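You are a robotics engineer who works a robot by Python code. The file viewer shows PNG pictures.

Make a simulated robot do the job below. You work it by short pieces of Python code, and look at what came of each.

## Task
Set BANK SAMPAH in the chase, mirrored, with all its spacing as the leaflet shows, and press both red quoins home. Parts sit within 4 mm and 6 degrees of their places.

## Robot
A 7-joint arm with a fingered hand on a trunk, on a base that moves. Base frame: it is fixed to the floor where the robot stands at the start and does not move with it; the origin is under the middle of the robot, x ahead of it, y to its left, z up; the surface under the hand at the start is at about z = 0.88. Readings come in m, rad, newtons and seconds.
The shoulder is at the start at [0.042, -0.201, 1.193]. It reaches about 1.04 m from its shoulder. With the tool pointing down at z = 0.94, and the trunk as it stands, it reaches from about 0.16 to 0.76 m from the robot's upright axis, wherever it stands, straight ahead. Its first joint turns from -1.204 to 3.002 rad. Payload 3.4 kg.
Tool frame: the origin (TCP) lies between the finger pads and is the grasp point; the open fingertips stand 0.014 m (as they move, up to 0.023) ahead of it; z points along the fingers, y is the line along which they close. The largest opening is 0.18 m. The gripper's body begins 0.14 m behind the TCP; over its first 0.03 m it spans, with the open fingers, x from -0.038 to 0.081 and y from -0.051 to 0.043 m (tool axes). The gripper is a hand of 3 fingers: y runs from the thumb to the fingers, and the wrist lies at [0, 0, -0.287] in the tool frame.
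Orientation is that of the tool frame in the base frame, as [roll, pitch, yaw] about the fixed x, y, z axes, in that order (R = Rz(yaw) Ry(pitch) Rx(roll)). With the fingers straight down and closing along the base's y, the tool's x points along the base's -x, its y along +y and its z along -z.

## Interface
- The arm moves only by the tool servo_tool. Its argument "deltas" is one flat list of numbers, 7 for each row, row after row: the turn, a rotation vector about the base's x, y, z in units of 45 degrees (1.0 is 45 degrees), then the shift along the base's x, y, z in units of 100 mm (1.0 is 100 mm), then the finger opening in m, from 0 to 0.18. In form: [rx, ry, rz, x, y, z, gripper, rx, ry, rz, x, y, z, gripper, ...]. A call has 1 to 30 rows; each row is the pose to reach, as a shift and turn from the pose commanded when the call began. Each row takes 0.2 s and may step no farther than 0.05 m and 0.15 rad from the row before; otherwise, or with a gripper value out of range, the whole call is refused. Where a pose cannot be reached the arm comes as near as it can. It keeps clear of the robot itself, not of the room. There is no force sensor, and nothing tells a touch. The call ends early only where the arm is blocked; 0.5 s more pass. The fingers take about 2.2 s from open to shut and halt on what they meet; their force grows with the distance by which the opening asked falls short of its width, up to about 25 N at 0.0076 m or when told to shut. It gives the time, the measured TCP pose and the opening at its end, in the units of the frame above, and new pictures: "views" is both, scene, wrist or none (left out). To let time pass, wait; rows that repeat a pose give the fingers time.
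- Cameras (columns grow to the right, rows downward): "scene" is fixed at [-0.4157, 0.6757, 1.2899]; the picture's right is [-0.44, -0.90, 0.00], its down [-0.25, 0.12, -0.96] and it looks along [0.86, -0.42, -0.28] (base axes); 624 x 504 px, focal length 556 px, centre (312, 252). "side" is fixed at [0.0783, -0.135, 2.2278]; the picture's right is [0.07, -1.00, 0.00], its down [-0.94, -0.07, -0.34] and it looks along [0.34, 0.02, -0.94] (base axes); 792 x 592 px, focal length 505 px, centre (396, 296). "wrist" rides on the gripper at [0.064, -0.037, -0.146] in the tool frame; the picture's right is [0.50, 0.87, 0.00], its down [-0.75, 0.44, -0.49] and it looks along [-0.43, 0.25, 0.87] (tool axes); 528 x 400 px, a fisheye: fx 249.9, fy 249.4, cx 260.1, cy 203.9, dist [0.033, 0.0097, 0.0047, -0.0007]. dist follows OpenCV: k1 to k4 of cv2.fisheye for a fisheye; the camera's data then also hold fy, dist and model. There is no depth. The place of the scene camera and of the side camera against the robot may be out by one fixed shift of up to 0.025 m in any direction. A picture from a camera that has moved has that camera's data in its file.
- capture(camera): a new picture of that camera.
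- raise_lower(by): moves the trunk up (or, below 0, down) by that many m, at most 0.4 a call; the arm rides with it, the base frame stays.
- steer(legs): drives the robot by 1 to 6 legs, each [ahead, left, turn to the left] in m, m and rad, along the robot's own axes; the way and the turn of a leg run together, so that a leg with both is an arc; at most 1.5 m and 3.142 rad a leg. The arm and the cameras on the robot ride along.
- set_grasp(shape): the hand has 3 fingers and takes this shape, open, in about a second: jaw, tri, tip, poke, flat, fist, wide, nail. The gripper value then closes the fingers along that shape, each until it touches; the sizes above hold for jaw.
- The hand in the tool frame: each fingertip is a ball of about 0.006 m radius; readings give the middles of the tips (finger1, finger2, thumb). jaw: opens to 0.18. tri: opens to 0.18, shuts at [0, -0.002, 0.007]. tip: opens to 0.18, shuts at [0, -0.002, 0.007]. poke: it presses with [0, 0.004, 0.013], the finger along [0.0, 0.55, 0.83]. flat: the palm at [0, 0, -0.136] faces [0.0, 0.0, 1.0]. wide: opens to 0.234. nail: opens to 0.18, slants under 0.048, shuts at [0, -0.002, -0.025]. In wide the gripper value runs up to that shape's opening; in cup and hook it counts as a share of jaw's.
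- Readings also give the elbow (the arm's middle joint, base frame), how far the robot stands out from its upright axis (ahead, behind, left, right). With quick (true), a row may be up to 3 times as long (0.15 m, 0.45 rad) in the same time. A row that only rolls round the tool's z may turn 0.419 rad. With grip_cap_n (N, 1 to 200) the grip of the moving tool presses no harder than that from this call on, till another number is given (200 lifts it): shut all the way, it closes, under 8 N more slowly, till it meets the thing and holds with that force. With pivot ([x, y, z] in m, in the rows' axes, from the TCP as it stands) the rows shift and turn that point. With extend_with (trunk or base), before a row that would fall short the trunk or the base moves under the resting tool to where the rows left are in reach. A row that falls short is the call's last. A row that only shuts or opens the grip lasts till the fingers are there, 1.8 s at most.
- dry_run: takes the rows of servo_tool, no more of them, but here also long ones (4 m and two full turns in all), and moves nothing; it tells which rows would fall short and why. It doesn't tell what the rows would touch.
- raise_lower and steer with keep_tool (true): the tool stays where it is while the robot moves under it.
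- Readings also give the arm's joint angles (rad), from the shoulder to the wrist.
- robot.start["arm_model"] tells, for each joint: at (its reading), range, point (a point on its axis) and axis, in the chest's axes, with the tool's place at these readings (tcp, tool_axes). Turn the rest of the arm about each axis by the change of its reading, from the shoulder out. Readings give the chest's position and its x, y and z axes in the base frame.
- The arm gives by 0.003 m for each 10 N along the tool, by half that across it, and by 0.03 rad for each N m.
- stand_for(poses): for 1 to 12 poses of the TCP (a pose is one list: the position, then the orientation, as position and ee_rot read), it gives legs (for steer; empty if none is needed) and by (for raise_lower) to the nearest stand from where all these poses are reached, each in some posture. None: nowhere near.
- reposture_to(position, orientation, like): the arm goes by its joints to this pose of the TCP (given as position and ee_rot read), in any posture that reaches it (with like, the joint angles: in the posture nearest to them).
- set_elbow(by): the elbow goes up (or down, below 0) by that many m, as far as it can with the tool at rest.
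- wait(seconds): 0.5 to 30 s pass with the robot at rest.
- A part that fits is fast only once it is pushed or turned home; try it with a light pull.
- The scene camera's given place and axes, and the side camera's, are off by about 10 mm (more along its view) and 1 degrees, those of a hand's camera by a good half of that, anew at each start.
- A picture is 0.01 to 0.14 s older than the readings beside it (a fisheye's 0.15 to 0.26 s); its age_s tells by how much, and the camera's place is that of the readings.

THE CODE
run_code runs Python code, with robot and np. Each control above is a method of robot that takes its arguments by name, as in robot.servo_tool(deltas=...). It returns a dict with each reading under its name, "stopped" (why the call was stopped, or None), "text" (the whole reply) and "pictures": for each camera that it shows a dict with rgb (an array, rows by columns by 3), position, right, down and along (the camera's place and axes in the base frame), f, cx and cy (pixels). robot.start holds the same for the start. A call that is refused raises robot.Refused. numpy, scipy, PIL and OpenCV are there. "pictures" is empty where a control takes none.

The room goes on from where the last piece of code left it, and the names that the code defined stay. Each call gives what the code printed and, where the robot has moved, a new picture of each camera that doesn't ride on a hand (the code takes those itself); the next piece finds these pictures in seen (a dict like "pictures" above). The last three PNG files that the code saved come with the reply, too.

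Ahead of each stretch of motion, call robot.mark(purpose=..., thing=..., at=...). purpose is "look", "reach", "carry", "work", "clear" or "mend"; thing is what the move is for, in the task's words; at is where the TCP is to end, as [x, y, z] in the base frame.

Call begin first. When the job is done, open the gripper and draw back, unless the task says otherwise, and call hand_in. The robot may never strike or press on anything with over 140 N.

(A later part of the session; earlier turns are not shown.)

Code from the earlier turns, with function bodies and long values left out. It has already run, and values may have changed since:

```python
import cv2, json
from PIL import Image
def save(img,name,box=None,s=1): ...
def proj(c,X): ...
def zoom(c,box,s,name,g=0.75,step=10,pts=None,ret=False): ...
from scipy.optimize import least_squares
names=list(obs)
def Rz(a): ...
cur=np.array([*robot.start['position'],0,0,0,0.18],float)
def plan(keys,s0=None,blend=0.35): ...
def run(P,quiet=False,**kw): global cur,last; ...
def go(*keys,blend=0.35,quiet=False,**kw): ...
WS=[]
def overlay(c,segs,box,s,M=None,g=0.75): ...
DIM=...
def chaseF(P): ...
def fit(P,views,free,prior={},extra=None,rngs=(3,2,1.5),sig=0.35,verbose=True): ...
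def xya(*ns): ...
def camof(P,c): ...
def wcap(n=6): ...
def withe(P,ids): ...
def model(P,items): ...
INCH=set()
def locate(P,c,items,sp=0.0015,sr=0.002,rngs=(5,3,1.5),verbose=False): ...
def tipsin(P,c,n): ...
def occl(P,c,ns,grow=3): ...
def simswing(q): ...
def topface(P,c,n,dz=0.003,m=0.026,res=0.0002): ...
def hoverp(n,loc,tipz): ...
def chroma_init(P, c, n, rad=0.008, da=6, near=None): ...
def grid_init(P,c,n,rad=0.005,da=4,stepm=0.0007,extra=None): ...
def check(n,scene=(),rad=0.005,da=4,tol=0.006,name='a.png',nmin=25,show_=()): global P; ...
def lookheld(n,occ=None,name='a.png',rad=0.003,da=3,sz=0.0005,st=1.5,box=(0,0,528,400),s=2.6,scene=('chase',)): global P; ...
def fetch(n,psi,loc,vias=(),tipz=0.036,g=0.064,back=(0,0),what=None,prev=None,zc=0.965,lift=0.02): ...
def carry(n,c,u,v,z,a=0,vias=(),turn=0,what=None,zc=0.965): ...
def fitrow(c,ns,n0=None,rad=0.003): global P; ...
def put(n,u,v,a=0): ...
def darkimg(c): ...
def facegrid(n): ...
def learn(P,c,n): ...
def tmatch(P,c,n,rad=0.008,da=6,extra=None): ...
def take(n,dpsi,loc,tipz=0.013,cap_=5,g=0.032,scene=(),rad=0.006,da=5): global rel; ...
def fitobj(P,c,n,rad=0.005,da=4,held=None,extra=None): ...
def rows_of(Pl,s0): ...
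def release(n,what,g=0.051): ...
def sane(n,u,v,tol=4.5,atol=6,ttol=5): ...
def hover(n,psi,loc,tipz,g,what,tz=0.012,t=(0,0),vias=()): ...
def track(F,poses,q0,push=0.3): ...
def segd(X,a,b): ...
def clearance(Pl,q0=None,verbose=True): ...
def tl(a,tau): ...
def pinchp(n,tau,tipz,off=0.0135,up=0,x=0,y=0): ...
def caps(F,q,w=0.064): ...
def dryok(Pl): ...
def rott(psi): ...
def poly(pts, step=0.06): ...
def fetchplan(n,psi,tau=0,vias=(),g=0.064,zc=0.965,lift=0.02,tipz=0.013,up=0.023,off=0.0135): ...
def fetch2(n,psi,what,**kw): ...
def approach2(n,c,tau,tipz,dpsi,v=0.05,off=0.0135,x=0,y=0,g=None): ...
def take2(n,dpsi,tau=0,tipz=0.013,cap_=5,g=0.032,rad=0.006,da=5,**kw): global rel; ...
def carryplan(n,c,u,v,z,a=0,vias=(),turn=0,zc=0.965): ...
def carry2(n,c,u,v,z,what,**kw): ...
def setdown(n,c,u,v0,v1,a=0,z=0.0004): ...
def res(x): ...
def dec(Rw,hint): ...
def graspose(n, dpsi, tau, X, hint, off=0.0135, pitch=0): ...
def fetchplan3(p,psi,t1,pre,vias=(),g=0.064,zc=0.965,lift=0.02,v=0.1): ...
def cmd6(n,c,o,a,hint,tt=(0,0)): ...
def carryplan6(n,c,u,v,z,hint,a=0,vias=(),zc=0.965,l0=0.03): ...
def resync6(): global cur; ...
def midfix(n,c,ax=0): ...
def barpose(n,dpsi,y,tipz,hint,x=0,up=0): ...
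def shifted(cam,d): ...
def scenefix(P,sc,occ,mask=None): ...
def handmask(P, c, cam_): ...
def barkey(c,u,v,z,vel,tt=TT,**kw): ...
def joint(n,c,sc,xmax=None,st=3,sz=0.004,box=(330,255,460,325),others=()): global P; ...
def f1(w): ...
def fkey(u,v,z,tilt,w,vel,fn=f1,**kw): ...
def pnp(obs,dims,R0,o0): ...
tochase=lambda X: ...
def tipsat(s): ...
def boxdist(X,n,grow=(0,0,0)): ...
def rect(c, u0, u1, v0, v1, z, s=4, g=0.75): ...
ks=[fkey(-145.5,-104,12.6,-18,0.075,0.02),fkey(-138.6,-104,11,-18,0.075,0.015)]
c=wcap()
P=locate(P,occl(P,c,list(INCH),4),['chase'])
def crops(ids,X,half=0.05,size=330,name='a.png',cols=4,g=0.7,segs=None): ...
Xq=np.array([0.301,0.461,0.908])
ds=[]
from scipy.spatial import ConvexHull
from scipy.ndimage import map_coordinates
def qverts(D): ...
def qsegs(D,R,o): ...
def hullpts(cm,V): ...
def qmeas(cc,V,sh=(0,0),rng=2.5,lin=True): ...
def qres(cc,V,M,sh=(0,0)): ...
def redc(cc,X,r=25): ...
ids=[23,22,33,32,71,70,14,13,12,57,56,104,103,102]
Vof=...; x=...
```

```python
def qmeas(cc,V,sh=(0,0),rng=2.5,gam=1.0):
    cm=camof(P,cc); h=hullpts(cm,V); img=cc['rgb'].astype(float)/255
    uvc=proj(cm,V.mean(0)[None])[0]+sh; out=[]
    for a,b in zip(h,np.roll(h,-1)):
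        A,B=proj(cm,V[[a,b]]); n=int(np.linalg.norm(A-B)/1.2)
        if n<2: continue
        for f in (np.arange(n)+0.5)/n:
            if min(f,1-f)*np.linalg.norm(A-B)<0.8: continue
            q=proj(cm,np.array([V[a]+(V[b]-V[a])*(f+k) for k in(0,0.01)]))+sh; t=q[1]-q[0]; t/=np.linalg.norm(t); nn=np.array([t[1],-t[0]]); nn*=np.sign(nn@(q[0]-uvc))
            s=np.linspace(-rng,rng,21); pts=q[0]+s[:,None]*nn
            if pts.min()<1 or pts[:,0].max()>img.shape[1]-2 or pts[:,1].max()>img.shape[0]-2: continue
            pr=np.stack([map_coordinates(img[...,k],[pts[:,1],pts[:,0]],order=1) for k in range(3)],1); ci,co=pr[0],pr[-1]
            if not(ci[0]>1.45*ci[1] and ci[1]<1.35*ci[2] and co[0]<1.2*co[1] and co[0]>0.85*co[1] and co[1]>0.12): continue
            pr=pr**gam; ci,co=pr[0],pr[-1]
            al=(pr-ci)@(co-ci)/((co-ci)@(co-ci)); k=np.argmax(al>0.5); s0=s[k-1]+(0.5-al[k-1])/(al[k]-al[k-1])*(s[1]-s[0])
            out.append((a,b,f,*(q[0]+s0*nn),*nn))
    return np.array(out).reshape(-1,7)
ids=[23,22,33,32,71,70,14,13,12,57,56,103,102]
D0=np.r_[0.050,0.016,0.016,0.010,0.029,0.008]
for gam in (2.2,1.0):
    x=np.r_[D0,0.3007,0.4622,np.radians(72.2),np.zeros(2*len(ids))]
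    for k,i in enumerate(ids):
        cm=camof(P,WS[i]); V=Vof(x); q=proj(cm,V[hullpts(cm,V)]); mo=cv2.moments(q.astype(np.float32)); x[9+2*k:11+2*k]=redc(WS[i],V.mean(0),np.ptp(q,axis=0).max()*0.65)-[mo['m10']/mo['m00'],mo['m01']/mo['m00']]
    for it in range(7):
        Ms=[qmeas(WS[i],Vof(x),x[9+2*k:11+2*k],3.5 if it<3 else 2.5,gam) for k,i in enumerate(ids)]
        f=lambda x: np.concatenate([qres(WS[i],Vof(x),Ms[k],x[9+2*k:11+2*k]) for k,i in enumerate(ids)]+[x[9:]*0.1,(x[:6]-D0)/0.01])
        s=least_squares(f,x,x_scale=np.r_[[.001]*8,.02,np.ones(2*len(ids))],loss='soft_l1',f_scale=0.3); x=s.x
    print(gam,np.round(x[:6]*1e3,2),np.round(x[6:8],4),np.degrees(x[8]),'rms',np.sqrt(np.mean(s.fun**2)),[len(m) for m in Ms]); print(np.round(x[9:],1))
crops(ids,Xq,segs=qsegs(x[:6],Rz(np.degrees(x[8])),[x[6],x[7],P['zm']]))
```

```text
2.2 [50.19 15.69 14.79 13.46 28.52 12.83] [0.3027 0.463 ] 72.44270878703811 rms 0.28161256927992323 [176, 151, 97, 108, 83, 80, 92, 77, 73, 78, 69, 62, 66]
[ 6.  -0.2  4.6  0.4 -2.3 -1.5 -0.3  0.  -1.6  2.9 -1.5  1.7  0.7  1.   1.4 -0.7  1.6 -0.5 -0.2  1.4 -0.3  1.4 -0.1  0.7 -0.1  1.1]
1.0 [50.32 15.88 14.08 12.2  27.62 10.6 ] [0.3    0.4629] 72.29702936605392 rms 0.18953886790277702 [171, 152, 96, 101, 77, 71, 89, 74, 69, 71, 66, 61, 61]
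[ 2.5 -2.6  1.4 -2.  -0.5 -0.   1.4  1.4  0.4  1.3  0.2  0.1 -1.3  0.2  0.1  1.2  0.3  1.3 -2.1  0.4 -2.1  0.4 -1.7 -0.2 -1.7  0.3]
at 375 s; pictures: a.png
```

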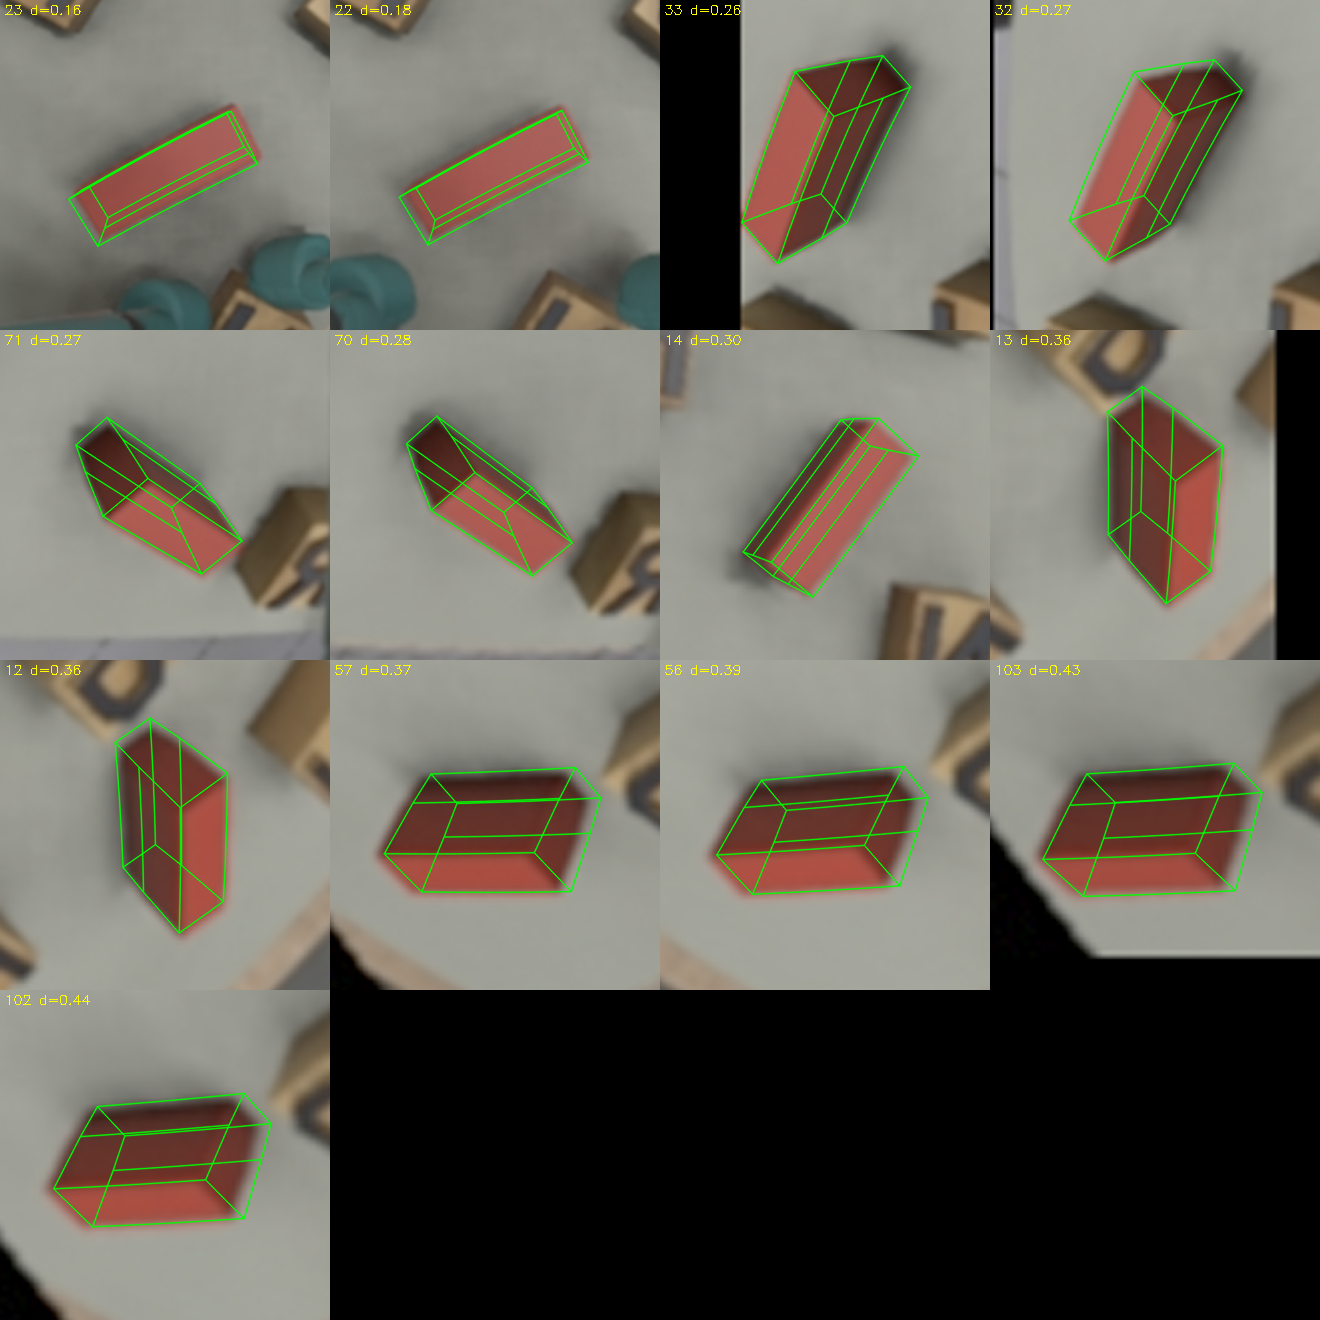

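```python
crops([33,32,71,70,13,12],Xq+[0.004,0.012,0],half=0.035,size=450,cols=3,name='a.png',g=0.5)
Image.fromarray(np.hstack([rect(c,8,-160,-160,-240,15,7),rect(c,8,-160,15,-60,15,7)])).save('b.png')
print({n:[round(P[k]*1e3,2) for k in DIM[n]] for n in DIM})
```

```text
{'b1': [np.float64(210.72), np.float64(19.88), 15.0], 'b2': [np.float64(210.72), np.float64(19.88), 15.0], 'wh': [np.float64(210.72), np.float64(14.21), 15.0], 'gr': [np.float64(134.33), np.float64(17.01), 15.0], 'q1': [40.0, 44.5, 15.0], 'q2': [40.0, 44.5, 15.0], 't1': [np.float64(40.08), 12.0, 15.0], 't2': [np.float64(40.08), 12.0, 15.0], 'b1o': [np.float64(210.72), np.float64(19.88), 15.0], 'M': [39.7, 36.0, 19.3], 'A1': [39.7, 29.9, 19.3], 'K': [39.7, 29.9, 19.3], 'B': [39.7, 29.9, 19.3], 'A2': [39.7, 29.9, 19.3], 'S': [39.7, 29.9, 19.3], 'H': [39.7, 30.0, 19.3], 'T': [39.7, np.float64(24.64), 19.3], 'R': [39.7, 30.0, 19.3], 'N': [39.7, 29.9, 19.3], 'Pp': [39.7, 30.0, 19.3], 'A3': [39.7, 29.9, 19.3], 'Ms': [36.0, 19.3, 39.7]}
at 375 s; pictures: a.png, b.png
```

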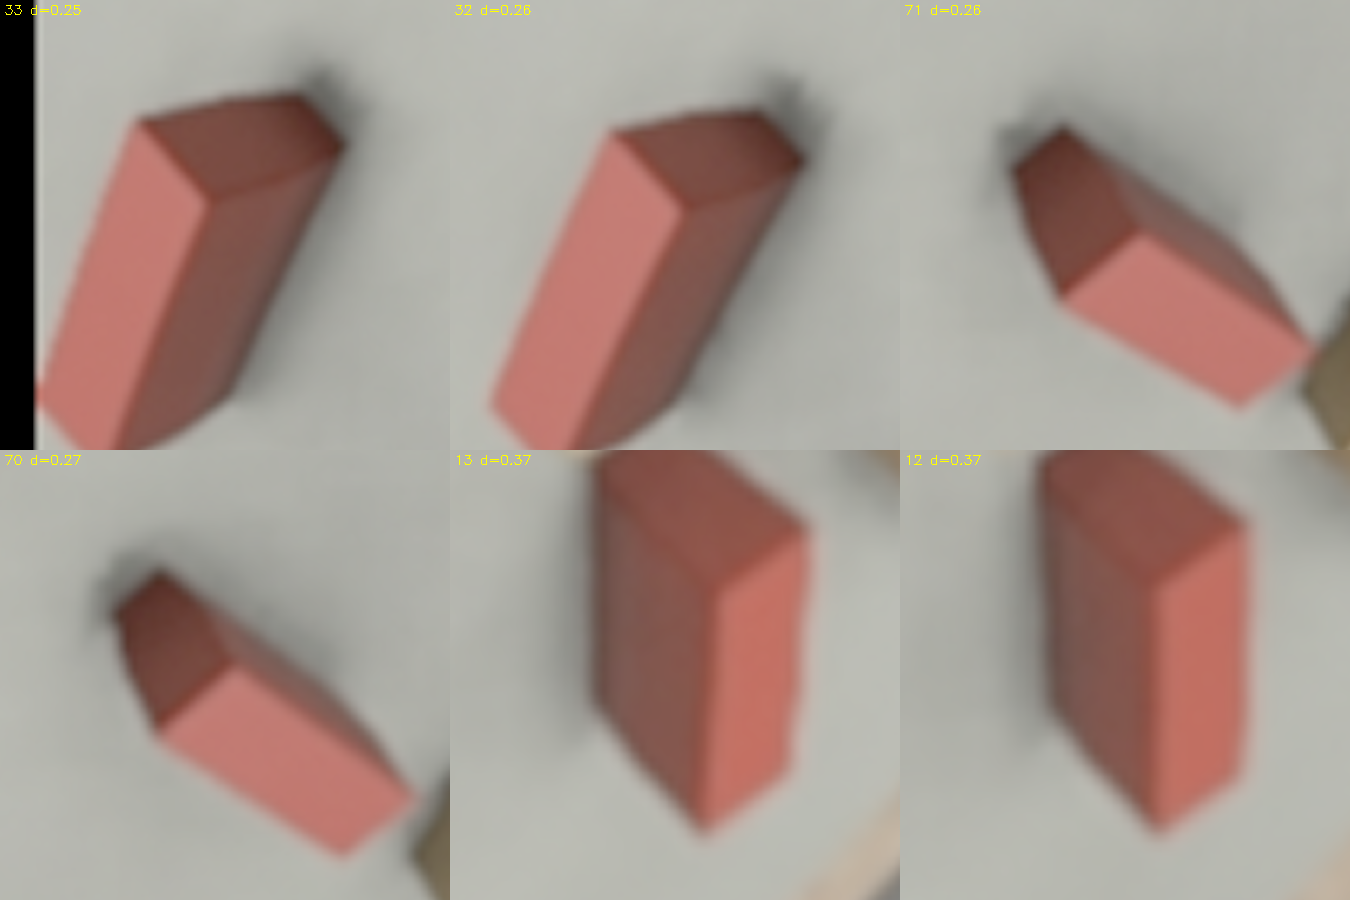

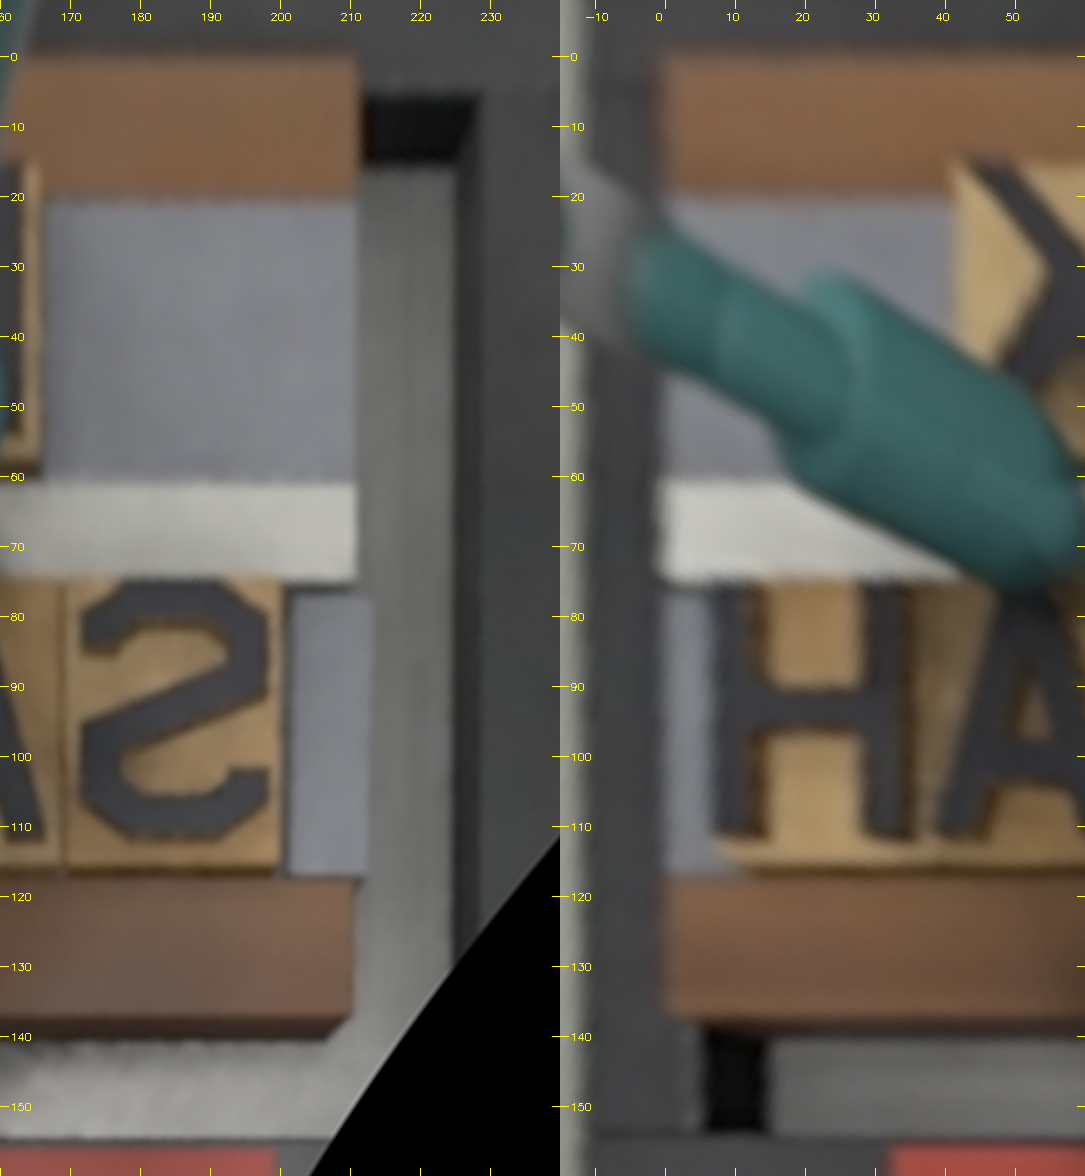

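```python
c109=c
run(np.array([cur,cur]),grip_cap_n=12)
c=wcap(); P=withe(P,[c['id']]); P=locate(P,occl(P,c,list(INCH),4),['chase']); print(tipsin(P,c,'chase').tolist())
Image.fromarray(np.vstack([rect(c,10,-178,22,-252,15,5)])).save('a.png')
```

```text
t 375.3 pos [0.385  0.1133 0.9331] err mm [-0.6  0.3  0.2] rot err deg [-0.05  0.2   0.15] w 0.0752 stop None
   tips [[0.0381, 0.0225, 0.0068], [-0.0386, 0.0229, 0.0064], [0.0006, -0.0438, 0.0072]] q [1.632, 1.065, -1.56, 2.44, -1.866, 1.566, 2.55]
view 110 [[-0.6, 0.3, 0.2, -0.8, 3.5, 2.7], [-1.1, -0.1, 0.1, -1.5, 3.3, 3.3]]
n 153 tool err mm/mrad [-0.9  0.4  0.7 -3.9  1.4  0. ]
[[-139.4, -103.6, 913.5], [-76.7, -64.6, 934.0], [-76.7, -141.9, 933.5], [-99.4, -103.8, 933.6]]
at 375 s; pictures: scene, side, a.png
```

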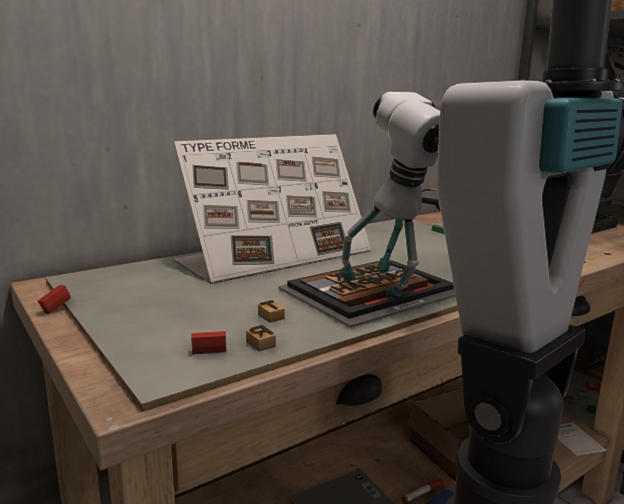

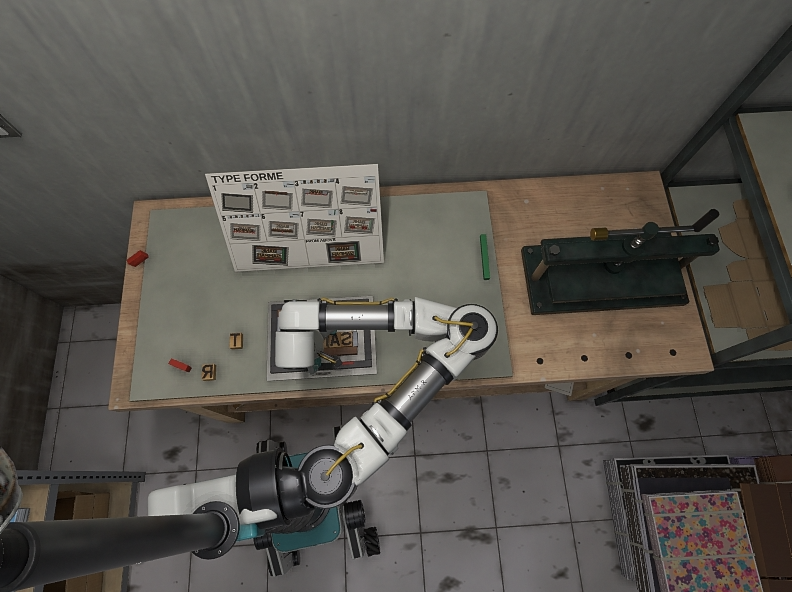

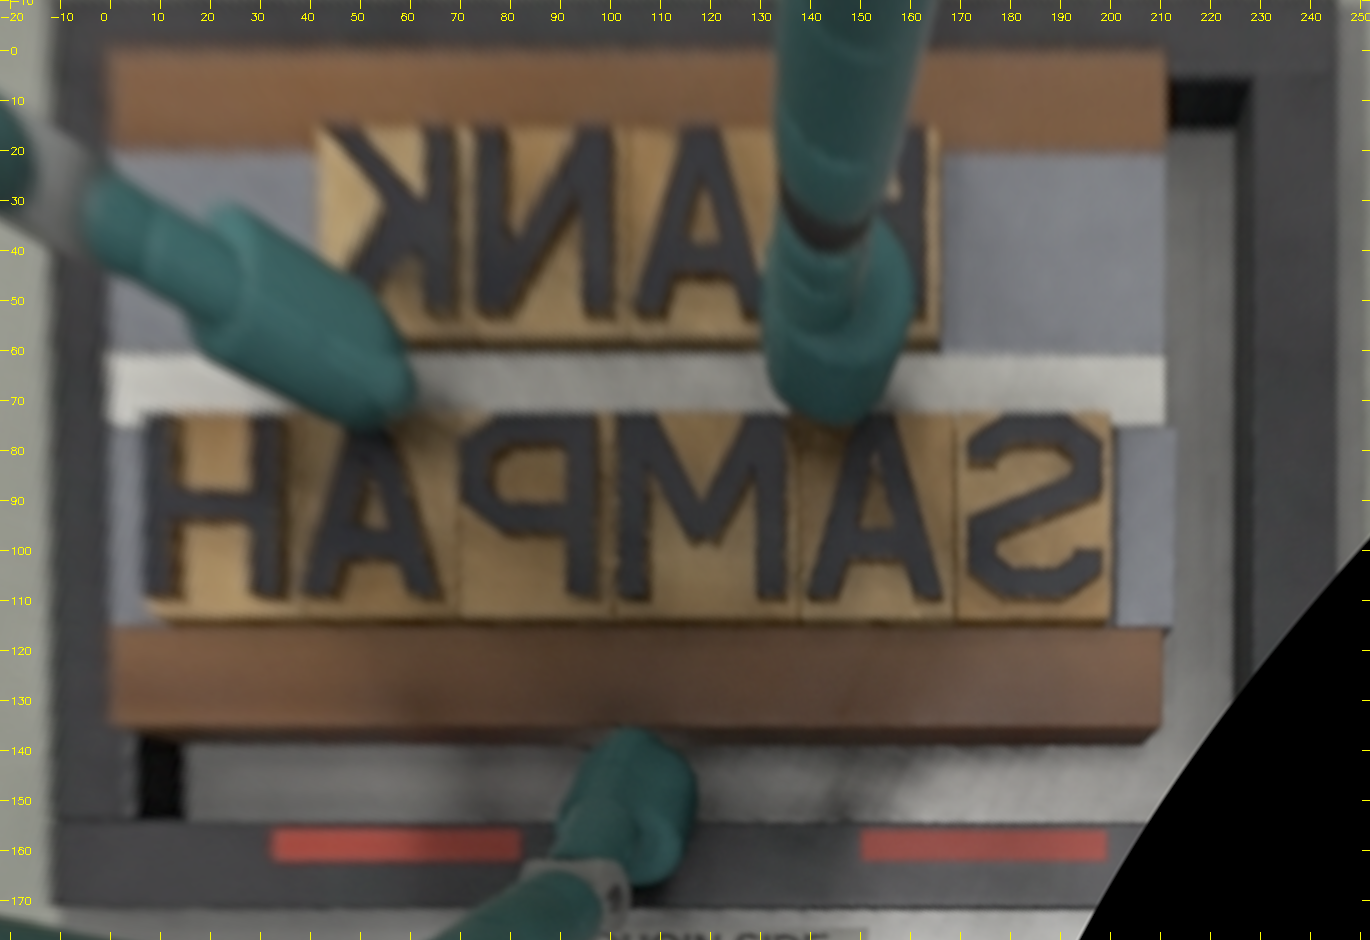

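```python
put('b2',-0.1251,-0.1052,90); put('wh',-0.0678,-0.1054,90)
for n,v in dict(t1=-6,H=-27,A1=-57.1,Pp=-87.3,M=-120.5,A3=-153.6,S=-183.9,t2=-206.8).items():
    a0=P[n+'a_']-P['ca']; put(n,-0.095,v*1e-3,np.round(a0/90)*90)
e=np.array([-0.0008,0.0002,0.0008])
k1=[fkey(-144.5,-104,11.8,-18,0.075,0.02),fkey(-146.5,-108,26,-18,0.075,0.08)]
e=np.array([0.0,-0.0008,0.001])
k1+=[fkey(-135,-190,31,-18,0.075,0.18),fkey(-101,-221,27,-18,0.075,0.14),fkey(-96,-221.5,18,-18,0.075,0.06),fkey(-95,-221.3,9.5,-18,0.075,0.04)]
Pl1=plan(k1,blend=0.22)
e=np.array([0.0,0.0,0.001])
Pl2=plan([fkey(-95,-214.0,9.3,-18,0.075,0.013),fkey(-95,-214.0,9.3,-18,0.075,0.013,n=1),fkey(-95,-217.5,9.3,-18,0.075,0.007),fkey(-95,-220.5,9.5,-18,0.075,0.015)],s0=Pl1[-1],blend=0.15)
Rc,oc=chaseF(P)
for s in Pl1: print(np.round(((tipsat(s)-oc)@Rc-[0,0,P['zf']])*1e3,0).tolist())
dryok(np.vstack([Pl1,Pl2]))
robot.mark(purpose='mend',thing='right thin space (close it up to the S)',at=Pl2[-1][:3].tolist())
run(np.vstack([Pl1,Pl2]),grip_cap_n=8)
c=wcap(); P=withe(P,[c['id']]); P=locate(P,occl(P,c,list(INCH),4),['chase']); print(tipsin(P,c,'chase').tolist())
Image.fromarray(np.vstack([rect(c,10,-178,22,-252,15,5)])).save('a.png')
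```

```text
[[-139.0, -104.0, 10.0], [-77.0, -67.0, 30.0], [-77.0, -142.0, 30.0]]
[[-143.0, -105.0, 12.0], [-81.0, -67.0, 32.0], [-81.0, -142.0, 32.0]]
[[-145.0, -109.0, 21.0], [-83.0, -71.0, 41.0], [-83.0, -147.0, 41.0]]
[[-142.0, -134.0, 27.0], [-80.0, -96.0, 47.0], [-80.0, -172.0, 47.0]]
[[-138.0, -168.0, 29.0], [-76.0, -130.0, 49.0], [-76.0, -205.0, 49.0]]
[[-127.0, -195.0, 29.0], [-65.0, -157.0, 49.0], [-65.0, -233.0, 49.0]]
[[-109.0, -213.0, 27.0], [-47.0, -175.0, 47.0], [-46.0, -251.0, 47.0]]
[[-98.0, -221.0, 20.0], [-36.0, -183.0, 40.0], [-35.0, -258.0, 40.0]]
[[-95.0, -221.0, 12.0], [-33.0, -183.0, 32.0], [-33.0, -258.0, 32.0]]
[[-95.0, -221.0, 8.0], [-33.0, -183.0, 29.0], [-33.0, -258.0, 29.0]]
t 379.3 pos [0.4451 0.0038 0.932 ] err mm [ 1.6 -0.1  0.1] rot err deg [-0.05  0.2   0.15] w 0.0745 stop None
   tips [[0.0379, 0.0207, 0.0073], [-0.0386, 0.0229, 0.0064], [0.0006, -0.0438, 0.0072]] q [1.581, 1.456, -1.517, 2.328, -1.834, 1.424, 2.066]
view 111 [[1.6, -0.1, 0.1, -0.8, 3.5, 2.7], [-0.6, 0.1, 0.5, -1.3, 1.5, 2.0]]
n 135 tool err mm/mrad [-0.4  0.   1.3 -0.5  2.6  3.7]
[[-95.1, -221.6, 912.9], [-33.7, -180.9, 933.7], [-33.4, -258.3, 932.9], [-56.3, -220.2, 933.1]]
at 379 s; pictures: scene, side, a.png
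```

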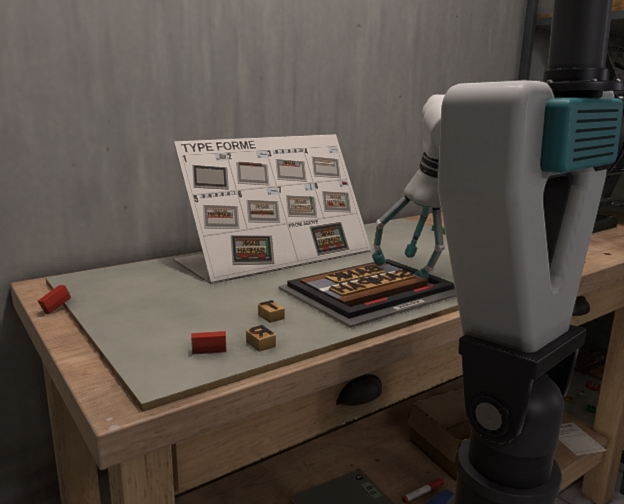

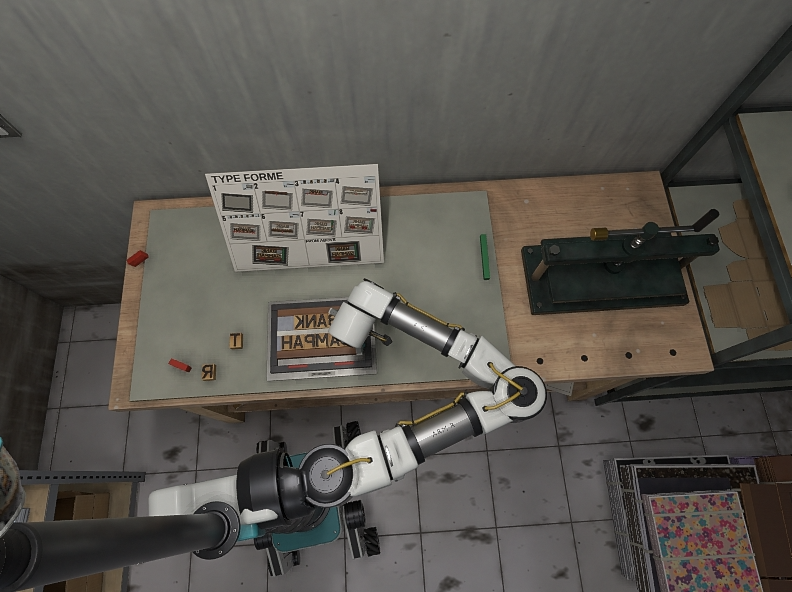

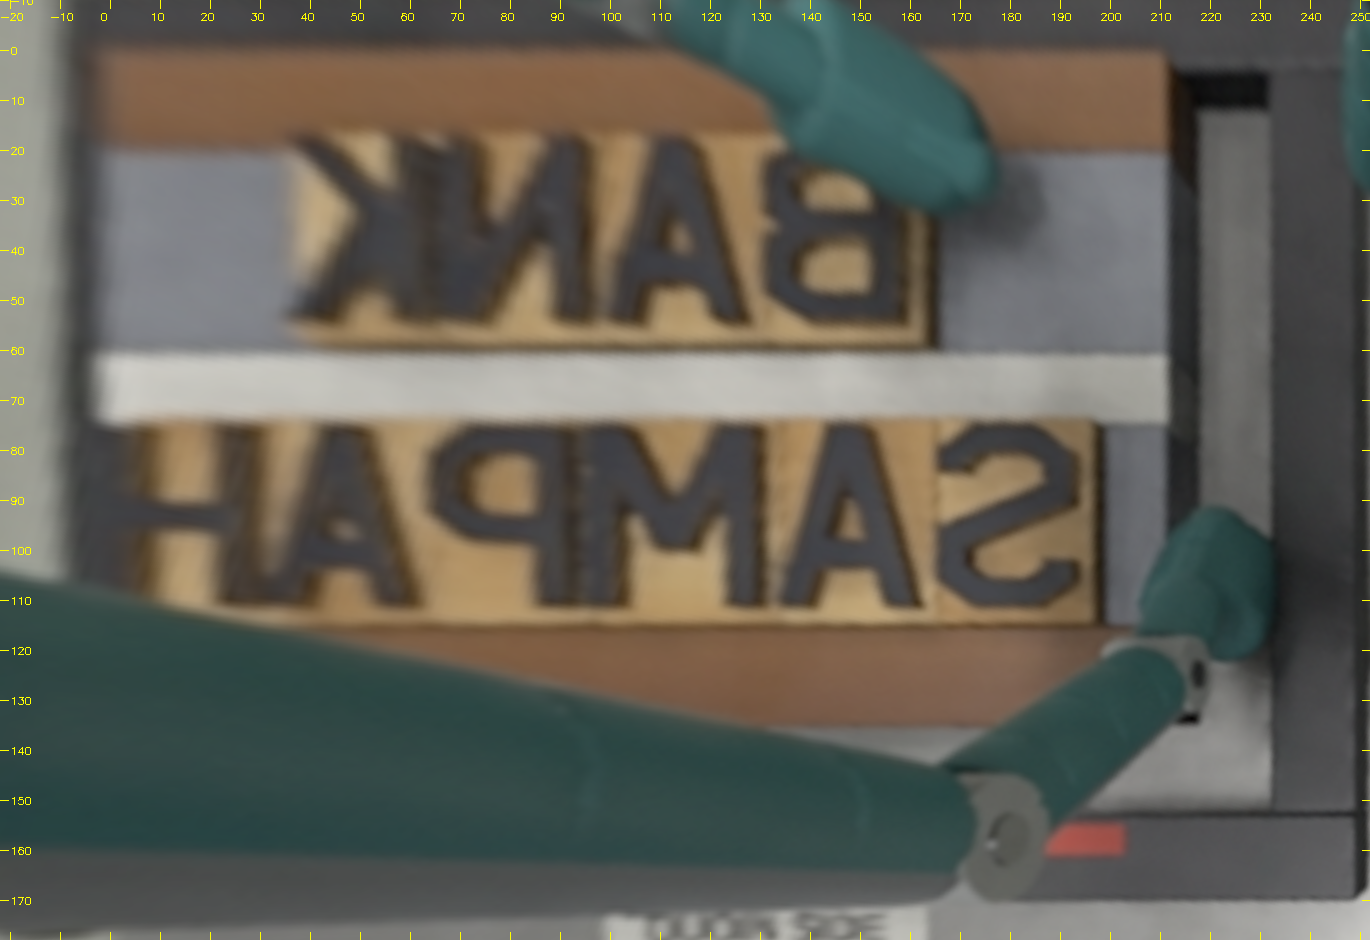

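```python
put('t2',-0.095,-0.2046,0)
print([P[k] for k in ('grx','gry','gra_')],'gr' in INCH)
pg,psg=barpose('gr',60,-0.0045,0.0125,66); print(pg,psg)
Pl=fetchplan3(pg+[0,0,0.022],psg,np.zeros(2),pg+[-0.012,0.018,0.045],g=0.048,zc=0.965,lift=0.018)
dryok(Pl); clearance(Pl)
Rc,oc=chaseF(P)
for s in Pl[:6]: print(np.round(((tipsat(s)-oc)@Rc-[0,0,P['zf']])*1e3,0).tolist())
robot.mark(purpose='reach',thing='green side stick',at=pg.tolist()); run(Pl,grip_cap_n=5)
c=wcap(); P=withe(P,[c['id']]); P,M,med=fitobj(P,c,'gr',0.008,5)
print(len(M),med,[P[k] for k in ('grx','gry','gra_')],tipsin(P,c,'gr').tolist())
save(overlay(camof(P,c),model(P,['gr'])[0],(0,0,528,400),2.6,M),'a.png')
```

```text
[np.float64(0.6727988933715054), np.float64(-0.3298045123568032), np.float64(5.872099612679181)] False
[ 0.6733 -0.3343  0.9139] 65.87209961267916
leaflet clearance 0.108 fing row 6 of 15; joint margin 0.20; end q [ 1.6   1.18 -1.51  0.66 -1.61  1.59  0.17] elbow [ 0.32 -0.28  1.22]
[[-95.0, -221.0, 13.0], [-33.0, -183.0, 33.0], [-33.0, -258.0, 34.0]]
[[-94.0, -222.0, 28.0], [-33.0, -184.0, 48.0], [-32.0, -259.0, 48.0]]
[[-84.0, -236.0, 41.0], [-28.0, -200.0, 58.0], [-27.0, -269.0, 59.0]]
[[-65.0, -264.0, 45.0], [-19.0, -232.0, 58.0], [-16.0, -289.0, 59.0]]
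[[-46.0, -298.0, 46.0], [-5.0, -267.0, 57.0], [0.0, -319.0, 58.0]]
[[-28.0, -336.0, 47.0], [11.0, -303.0, 55.0], [19.0, -354.0, 57.0]]
t 383.6 pos [ 0.6732 -0.3351  0.9355] err mm [-0.1 -0.8 -0.4] rot err deg [-0.35  0.06 -0.06] w 0.0483 stop None
   tips [[0.0256, 0.0149, 0.0073], [-0.026, 0.0145, 0.0069], [0.0001, -0.0307, 0.0075]] q [1.717, 1.211, -1.667, 0.735, -1.552, 1.581, 0.215]
view 112 [[-0.1, -0.8, -0.4, -6.1, 1.0, -1.1], [-1.2, -0.4, -0.2, -5.6, -0.5, 1.0]]
52 0.16487507058568535 [np.float64(0.6707066566032224), np.float64(-0.32956649212145706), np.float64(5.480679409748432)] [[-24.4, -20.1, 34.7], [1.5, 24.5, 34.9], [27.9, -20.5, 34.5], [1.2, -5.2, 42.0]]
Traceback (most recent call last):
  File "code170", line 11, in <module>
    save(overlay(camof(P,c),model(P,['gr'])[0],(0,0,528,400),2.6,M),'a.png')
         ~~~~~~~^^^^^^^^^^^^^^^^^^^^^^^^^^^^^^^^^^^^^^^^^^^^^^^^^^^
  File "code8", line 65, in overlay
    im=zoom(c,box,s,None,g=g,step=20,ret=True)
  File "code4", line 6, in zoom
    im=cv2.warpAffine(gam(img,g),M,(int((x1-x0)*s),int((y1-y0)*s)),flags=cv2.INTER_CUBIC)
                      ~~~^^^^^^^
TypeError: 'float' object is not callable
at 384 s; pictures: scene, side
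```

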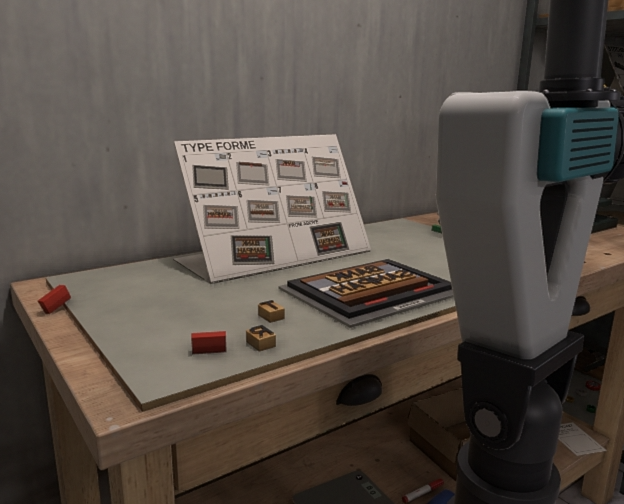

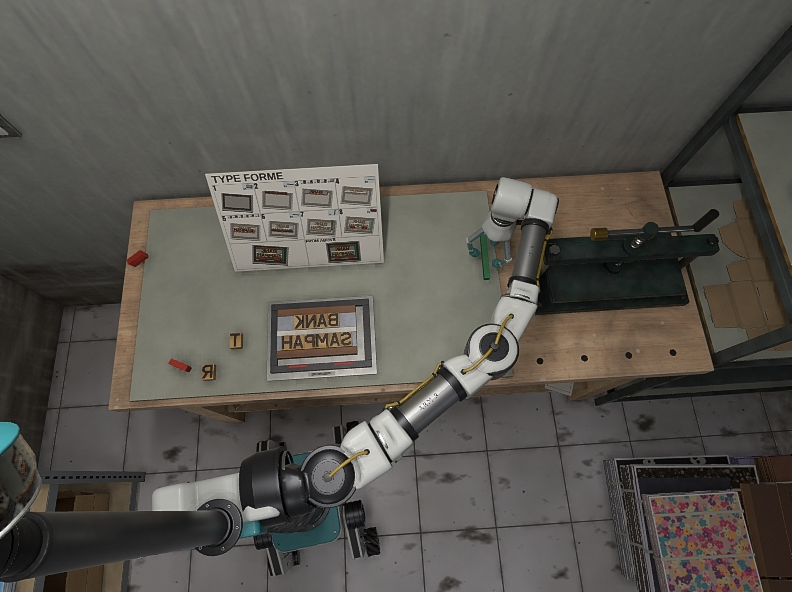

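```python
def gam(img,g): return (255*(np.asarray(img,float)/255)**g).astype(np.uint8)
import types,dis
bad=set()
for nm,fn in list(globals().items()):
    if isinstance(fn,types.FunctionType):
        def names(co):
            s={i.argval for i in dis.get_instructions(co) if i.opname=='LOAD_GLOBAL'}
            for k in co.co_consts:
                if isinstance(k,types.CodeType): s|=names(k)
            return s
        if fn.__globals__ is globals():
            for a in names(fn.__code__):
                if a in globals() and not callable(globals()[a]) and not isinstance(globals()[a],types.ModuleType): bad.add(a)
print(sorted(bad))
Q,Ms=fit(P,[(c,['gr'])],xya('gr')+list(DIM['gr'][:2]),{},rngs=(1.5,1.25),sig=0.4,verbose=False); print([Q[k] for k in DIM['gr']],[Q[k] for k in xya('gr')])
save(overlay(camof(P,c),model(P,['gr'])[0],(0,0,528,400),2.6,M),'a.png')
```

```text
['AA', 'AM', 'AP', 'BIAS', 'D0', 'DIM', 'F', 'INCH', 'LOG', 'LP', 'Lk', 'MP', 'MR', 'Ms', 'P', 'PR', 'QL', 'RD', 'Rc', 'Rc0', 'S0', 'SORTS', 'TM', 'W0', 'W1', 'W2', 'WS', 'XP', 'cur', 'e', 'ez', 'ids', 'kcap', 'last', 'obs', 'oc', 'off', 'pc0', 'psi', 'q_at', 'qc', 'rel', 'robot']
[np.float64(0.13432400079856466), np.float64(0.015829117694566457), 0.015] [np.float64(0.6706461155094154), np.float64(-0.3290547527886697), np.float64(5.489114100402413)]
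at 384 s; pictures: a.png
```

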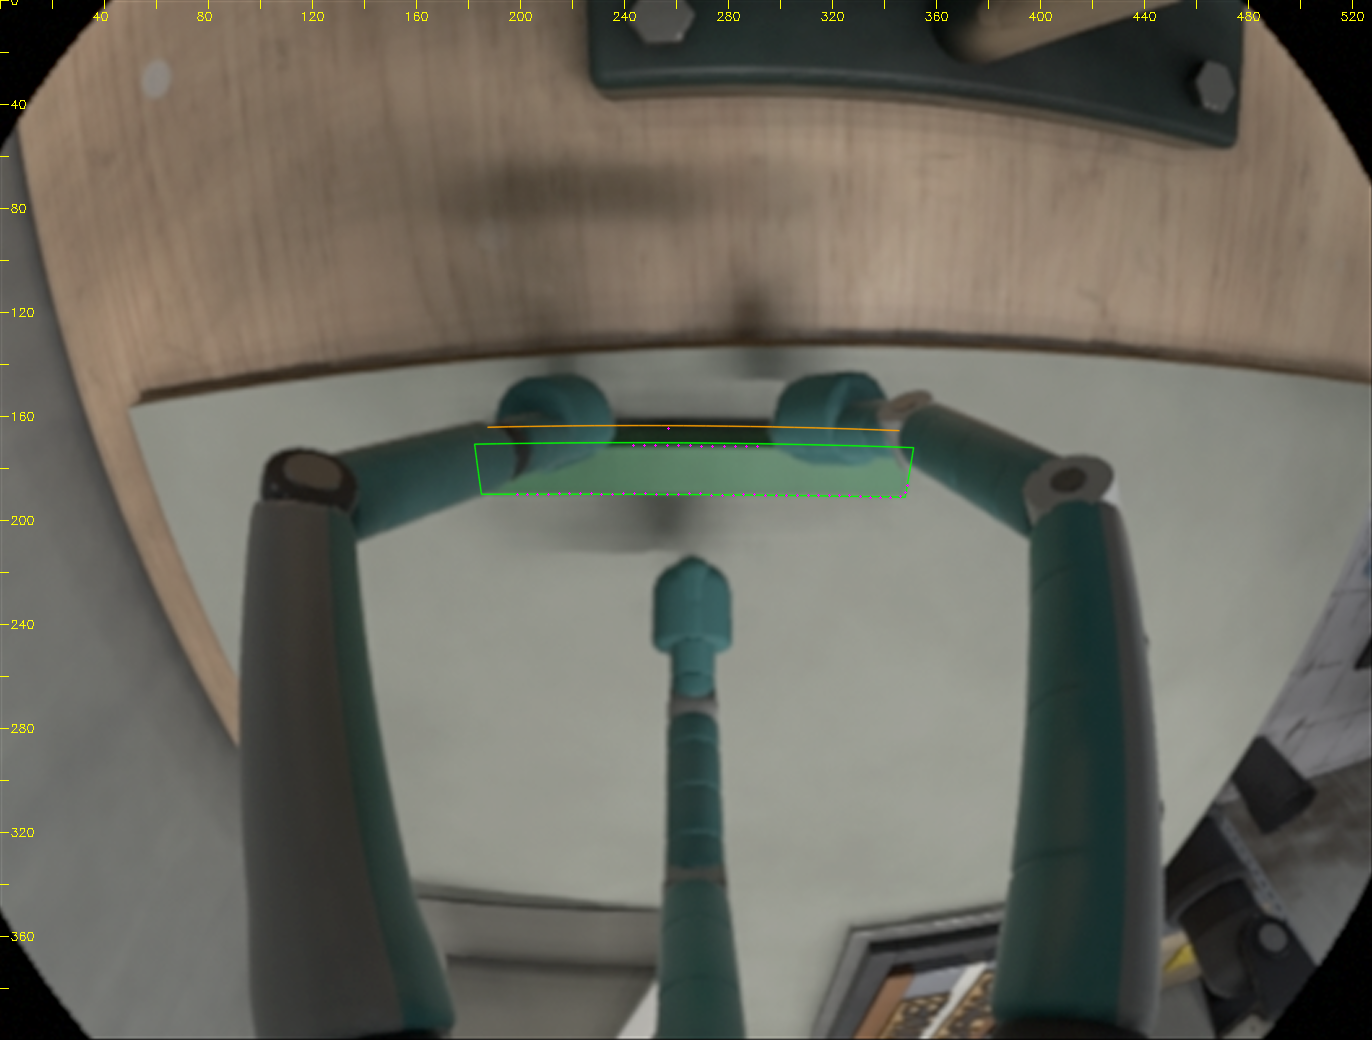

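```python
for nm,fn in list(globals().items()):
    if isinstance(fn,types.FunctionType) and fn.__globals__ is globals():
        u=names(fn.__code__)&{'D0','Ms','ids','Rc','oc','off','obs'}
        if u: print(nm,u)
Xg=np.array([P['grx'],P['gry'],0.902]); ds=[]
for i in range(len(WS)):
    try:
        cm=camof(P,WS[i]); uv=proj(cm,np.array([Xg]))[0]; d=np.linalg.norm(np.array(cm['position'])-Xg)
        if 15<uv[0]<513 and 15<uv[1]<385 and np.dot(Xg-np.array(cm['position']),cm['along'])>0:
            x_,y_=int(uv[0]),int(uv[1]); pt=WS[i]['rgb'][y_-12:y_+12,x_-12:x_+12].astype(float); gr_=((pt[...,1]>1.3*pt[...,0])&(pt[...,1]>1.15*pt[...,2])).mean()
            if gr_>0.08: ds.append((round(float(d),3),i,np.round(np.array(cm['position'])-Xg,2).tolist()))
    except Exception as ex: pass
ds.sort(); print(*ds,sep='\n')
crops([d[1] for d in ds[:9]],Xg,half=0.085,size=450,cols=3,g=0.6)
print(DIM['gr'],DIM['b1'])
zoom(c,(220,140,360,205),9,'b.png',g=0.45)
```

```text
res {'obs'}
ptres {'obs', 'D0'}
simswing {'off'}
f {'ids', 'D0', 'Ms'}
tochase {'oc', 'Rc'}
(0.202, 112, [0.01, -0.08, 0.19])
(0.282, 41, [0.14, 0.19, 0.16])
(0.304, 40, [0.14, 0.2, 0.18])
(0.32, 11, [-0.26, 0.11, 0.16])
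(0.543, 0, [-0.36, 0.08, 0.4])
(0.553, 35, [-0.25, 0.46, 0.17])
(0.56, 34, [-0.25, 0.46, 0.2])
(0.586, 30, [-0.26, 0.49, 0.2])
(0.595, 59, [-0.07, 0.57, 0.16])
(0.601, 58, [-0.07, 0.57, 0.19])
(1.129, 66, [-0.17, 1.11, 0.14])
('gL', 'gw', 'h') ('bL', 'bw', 'h')
at 384 s; pictures: a.png, b.png
```

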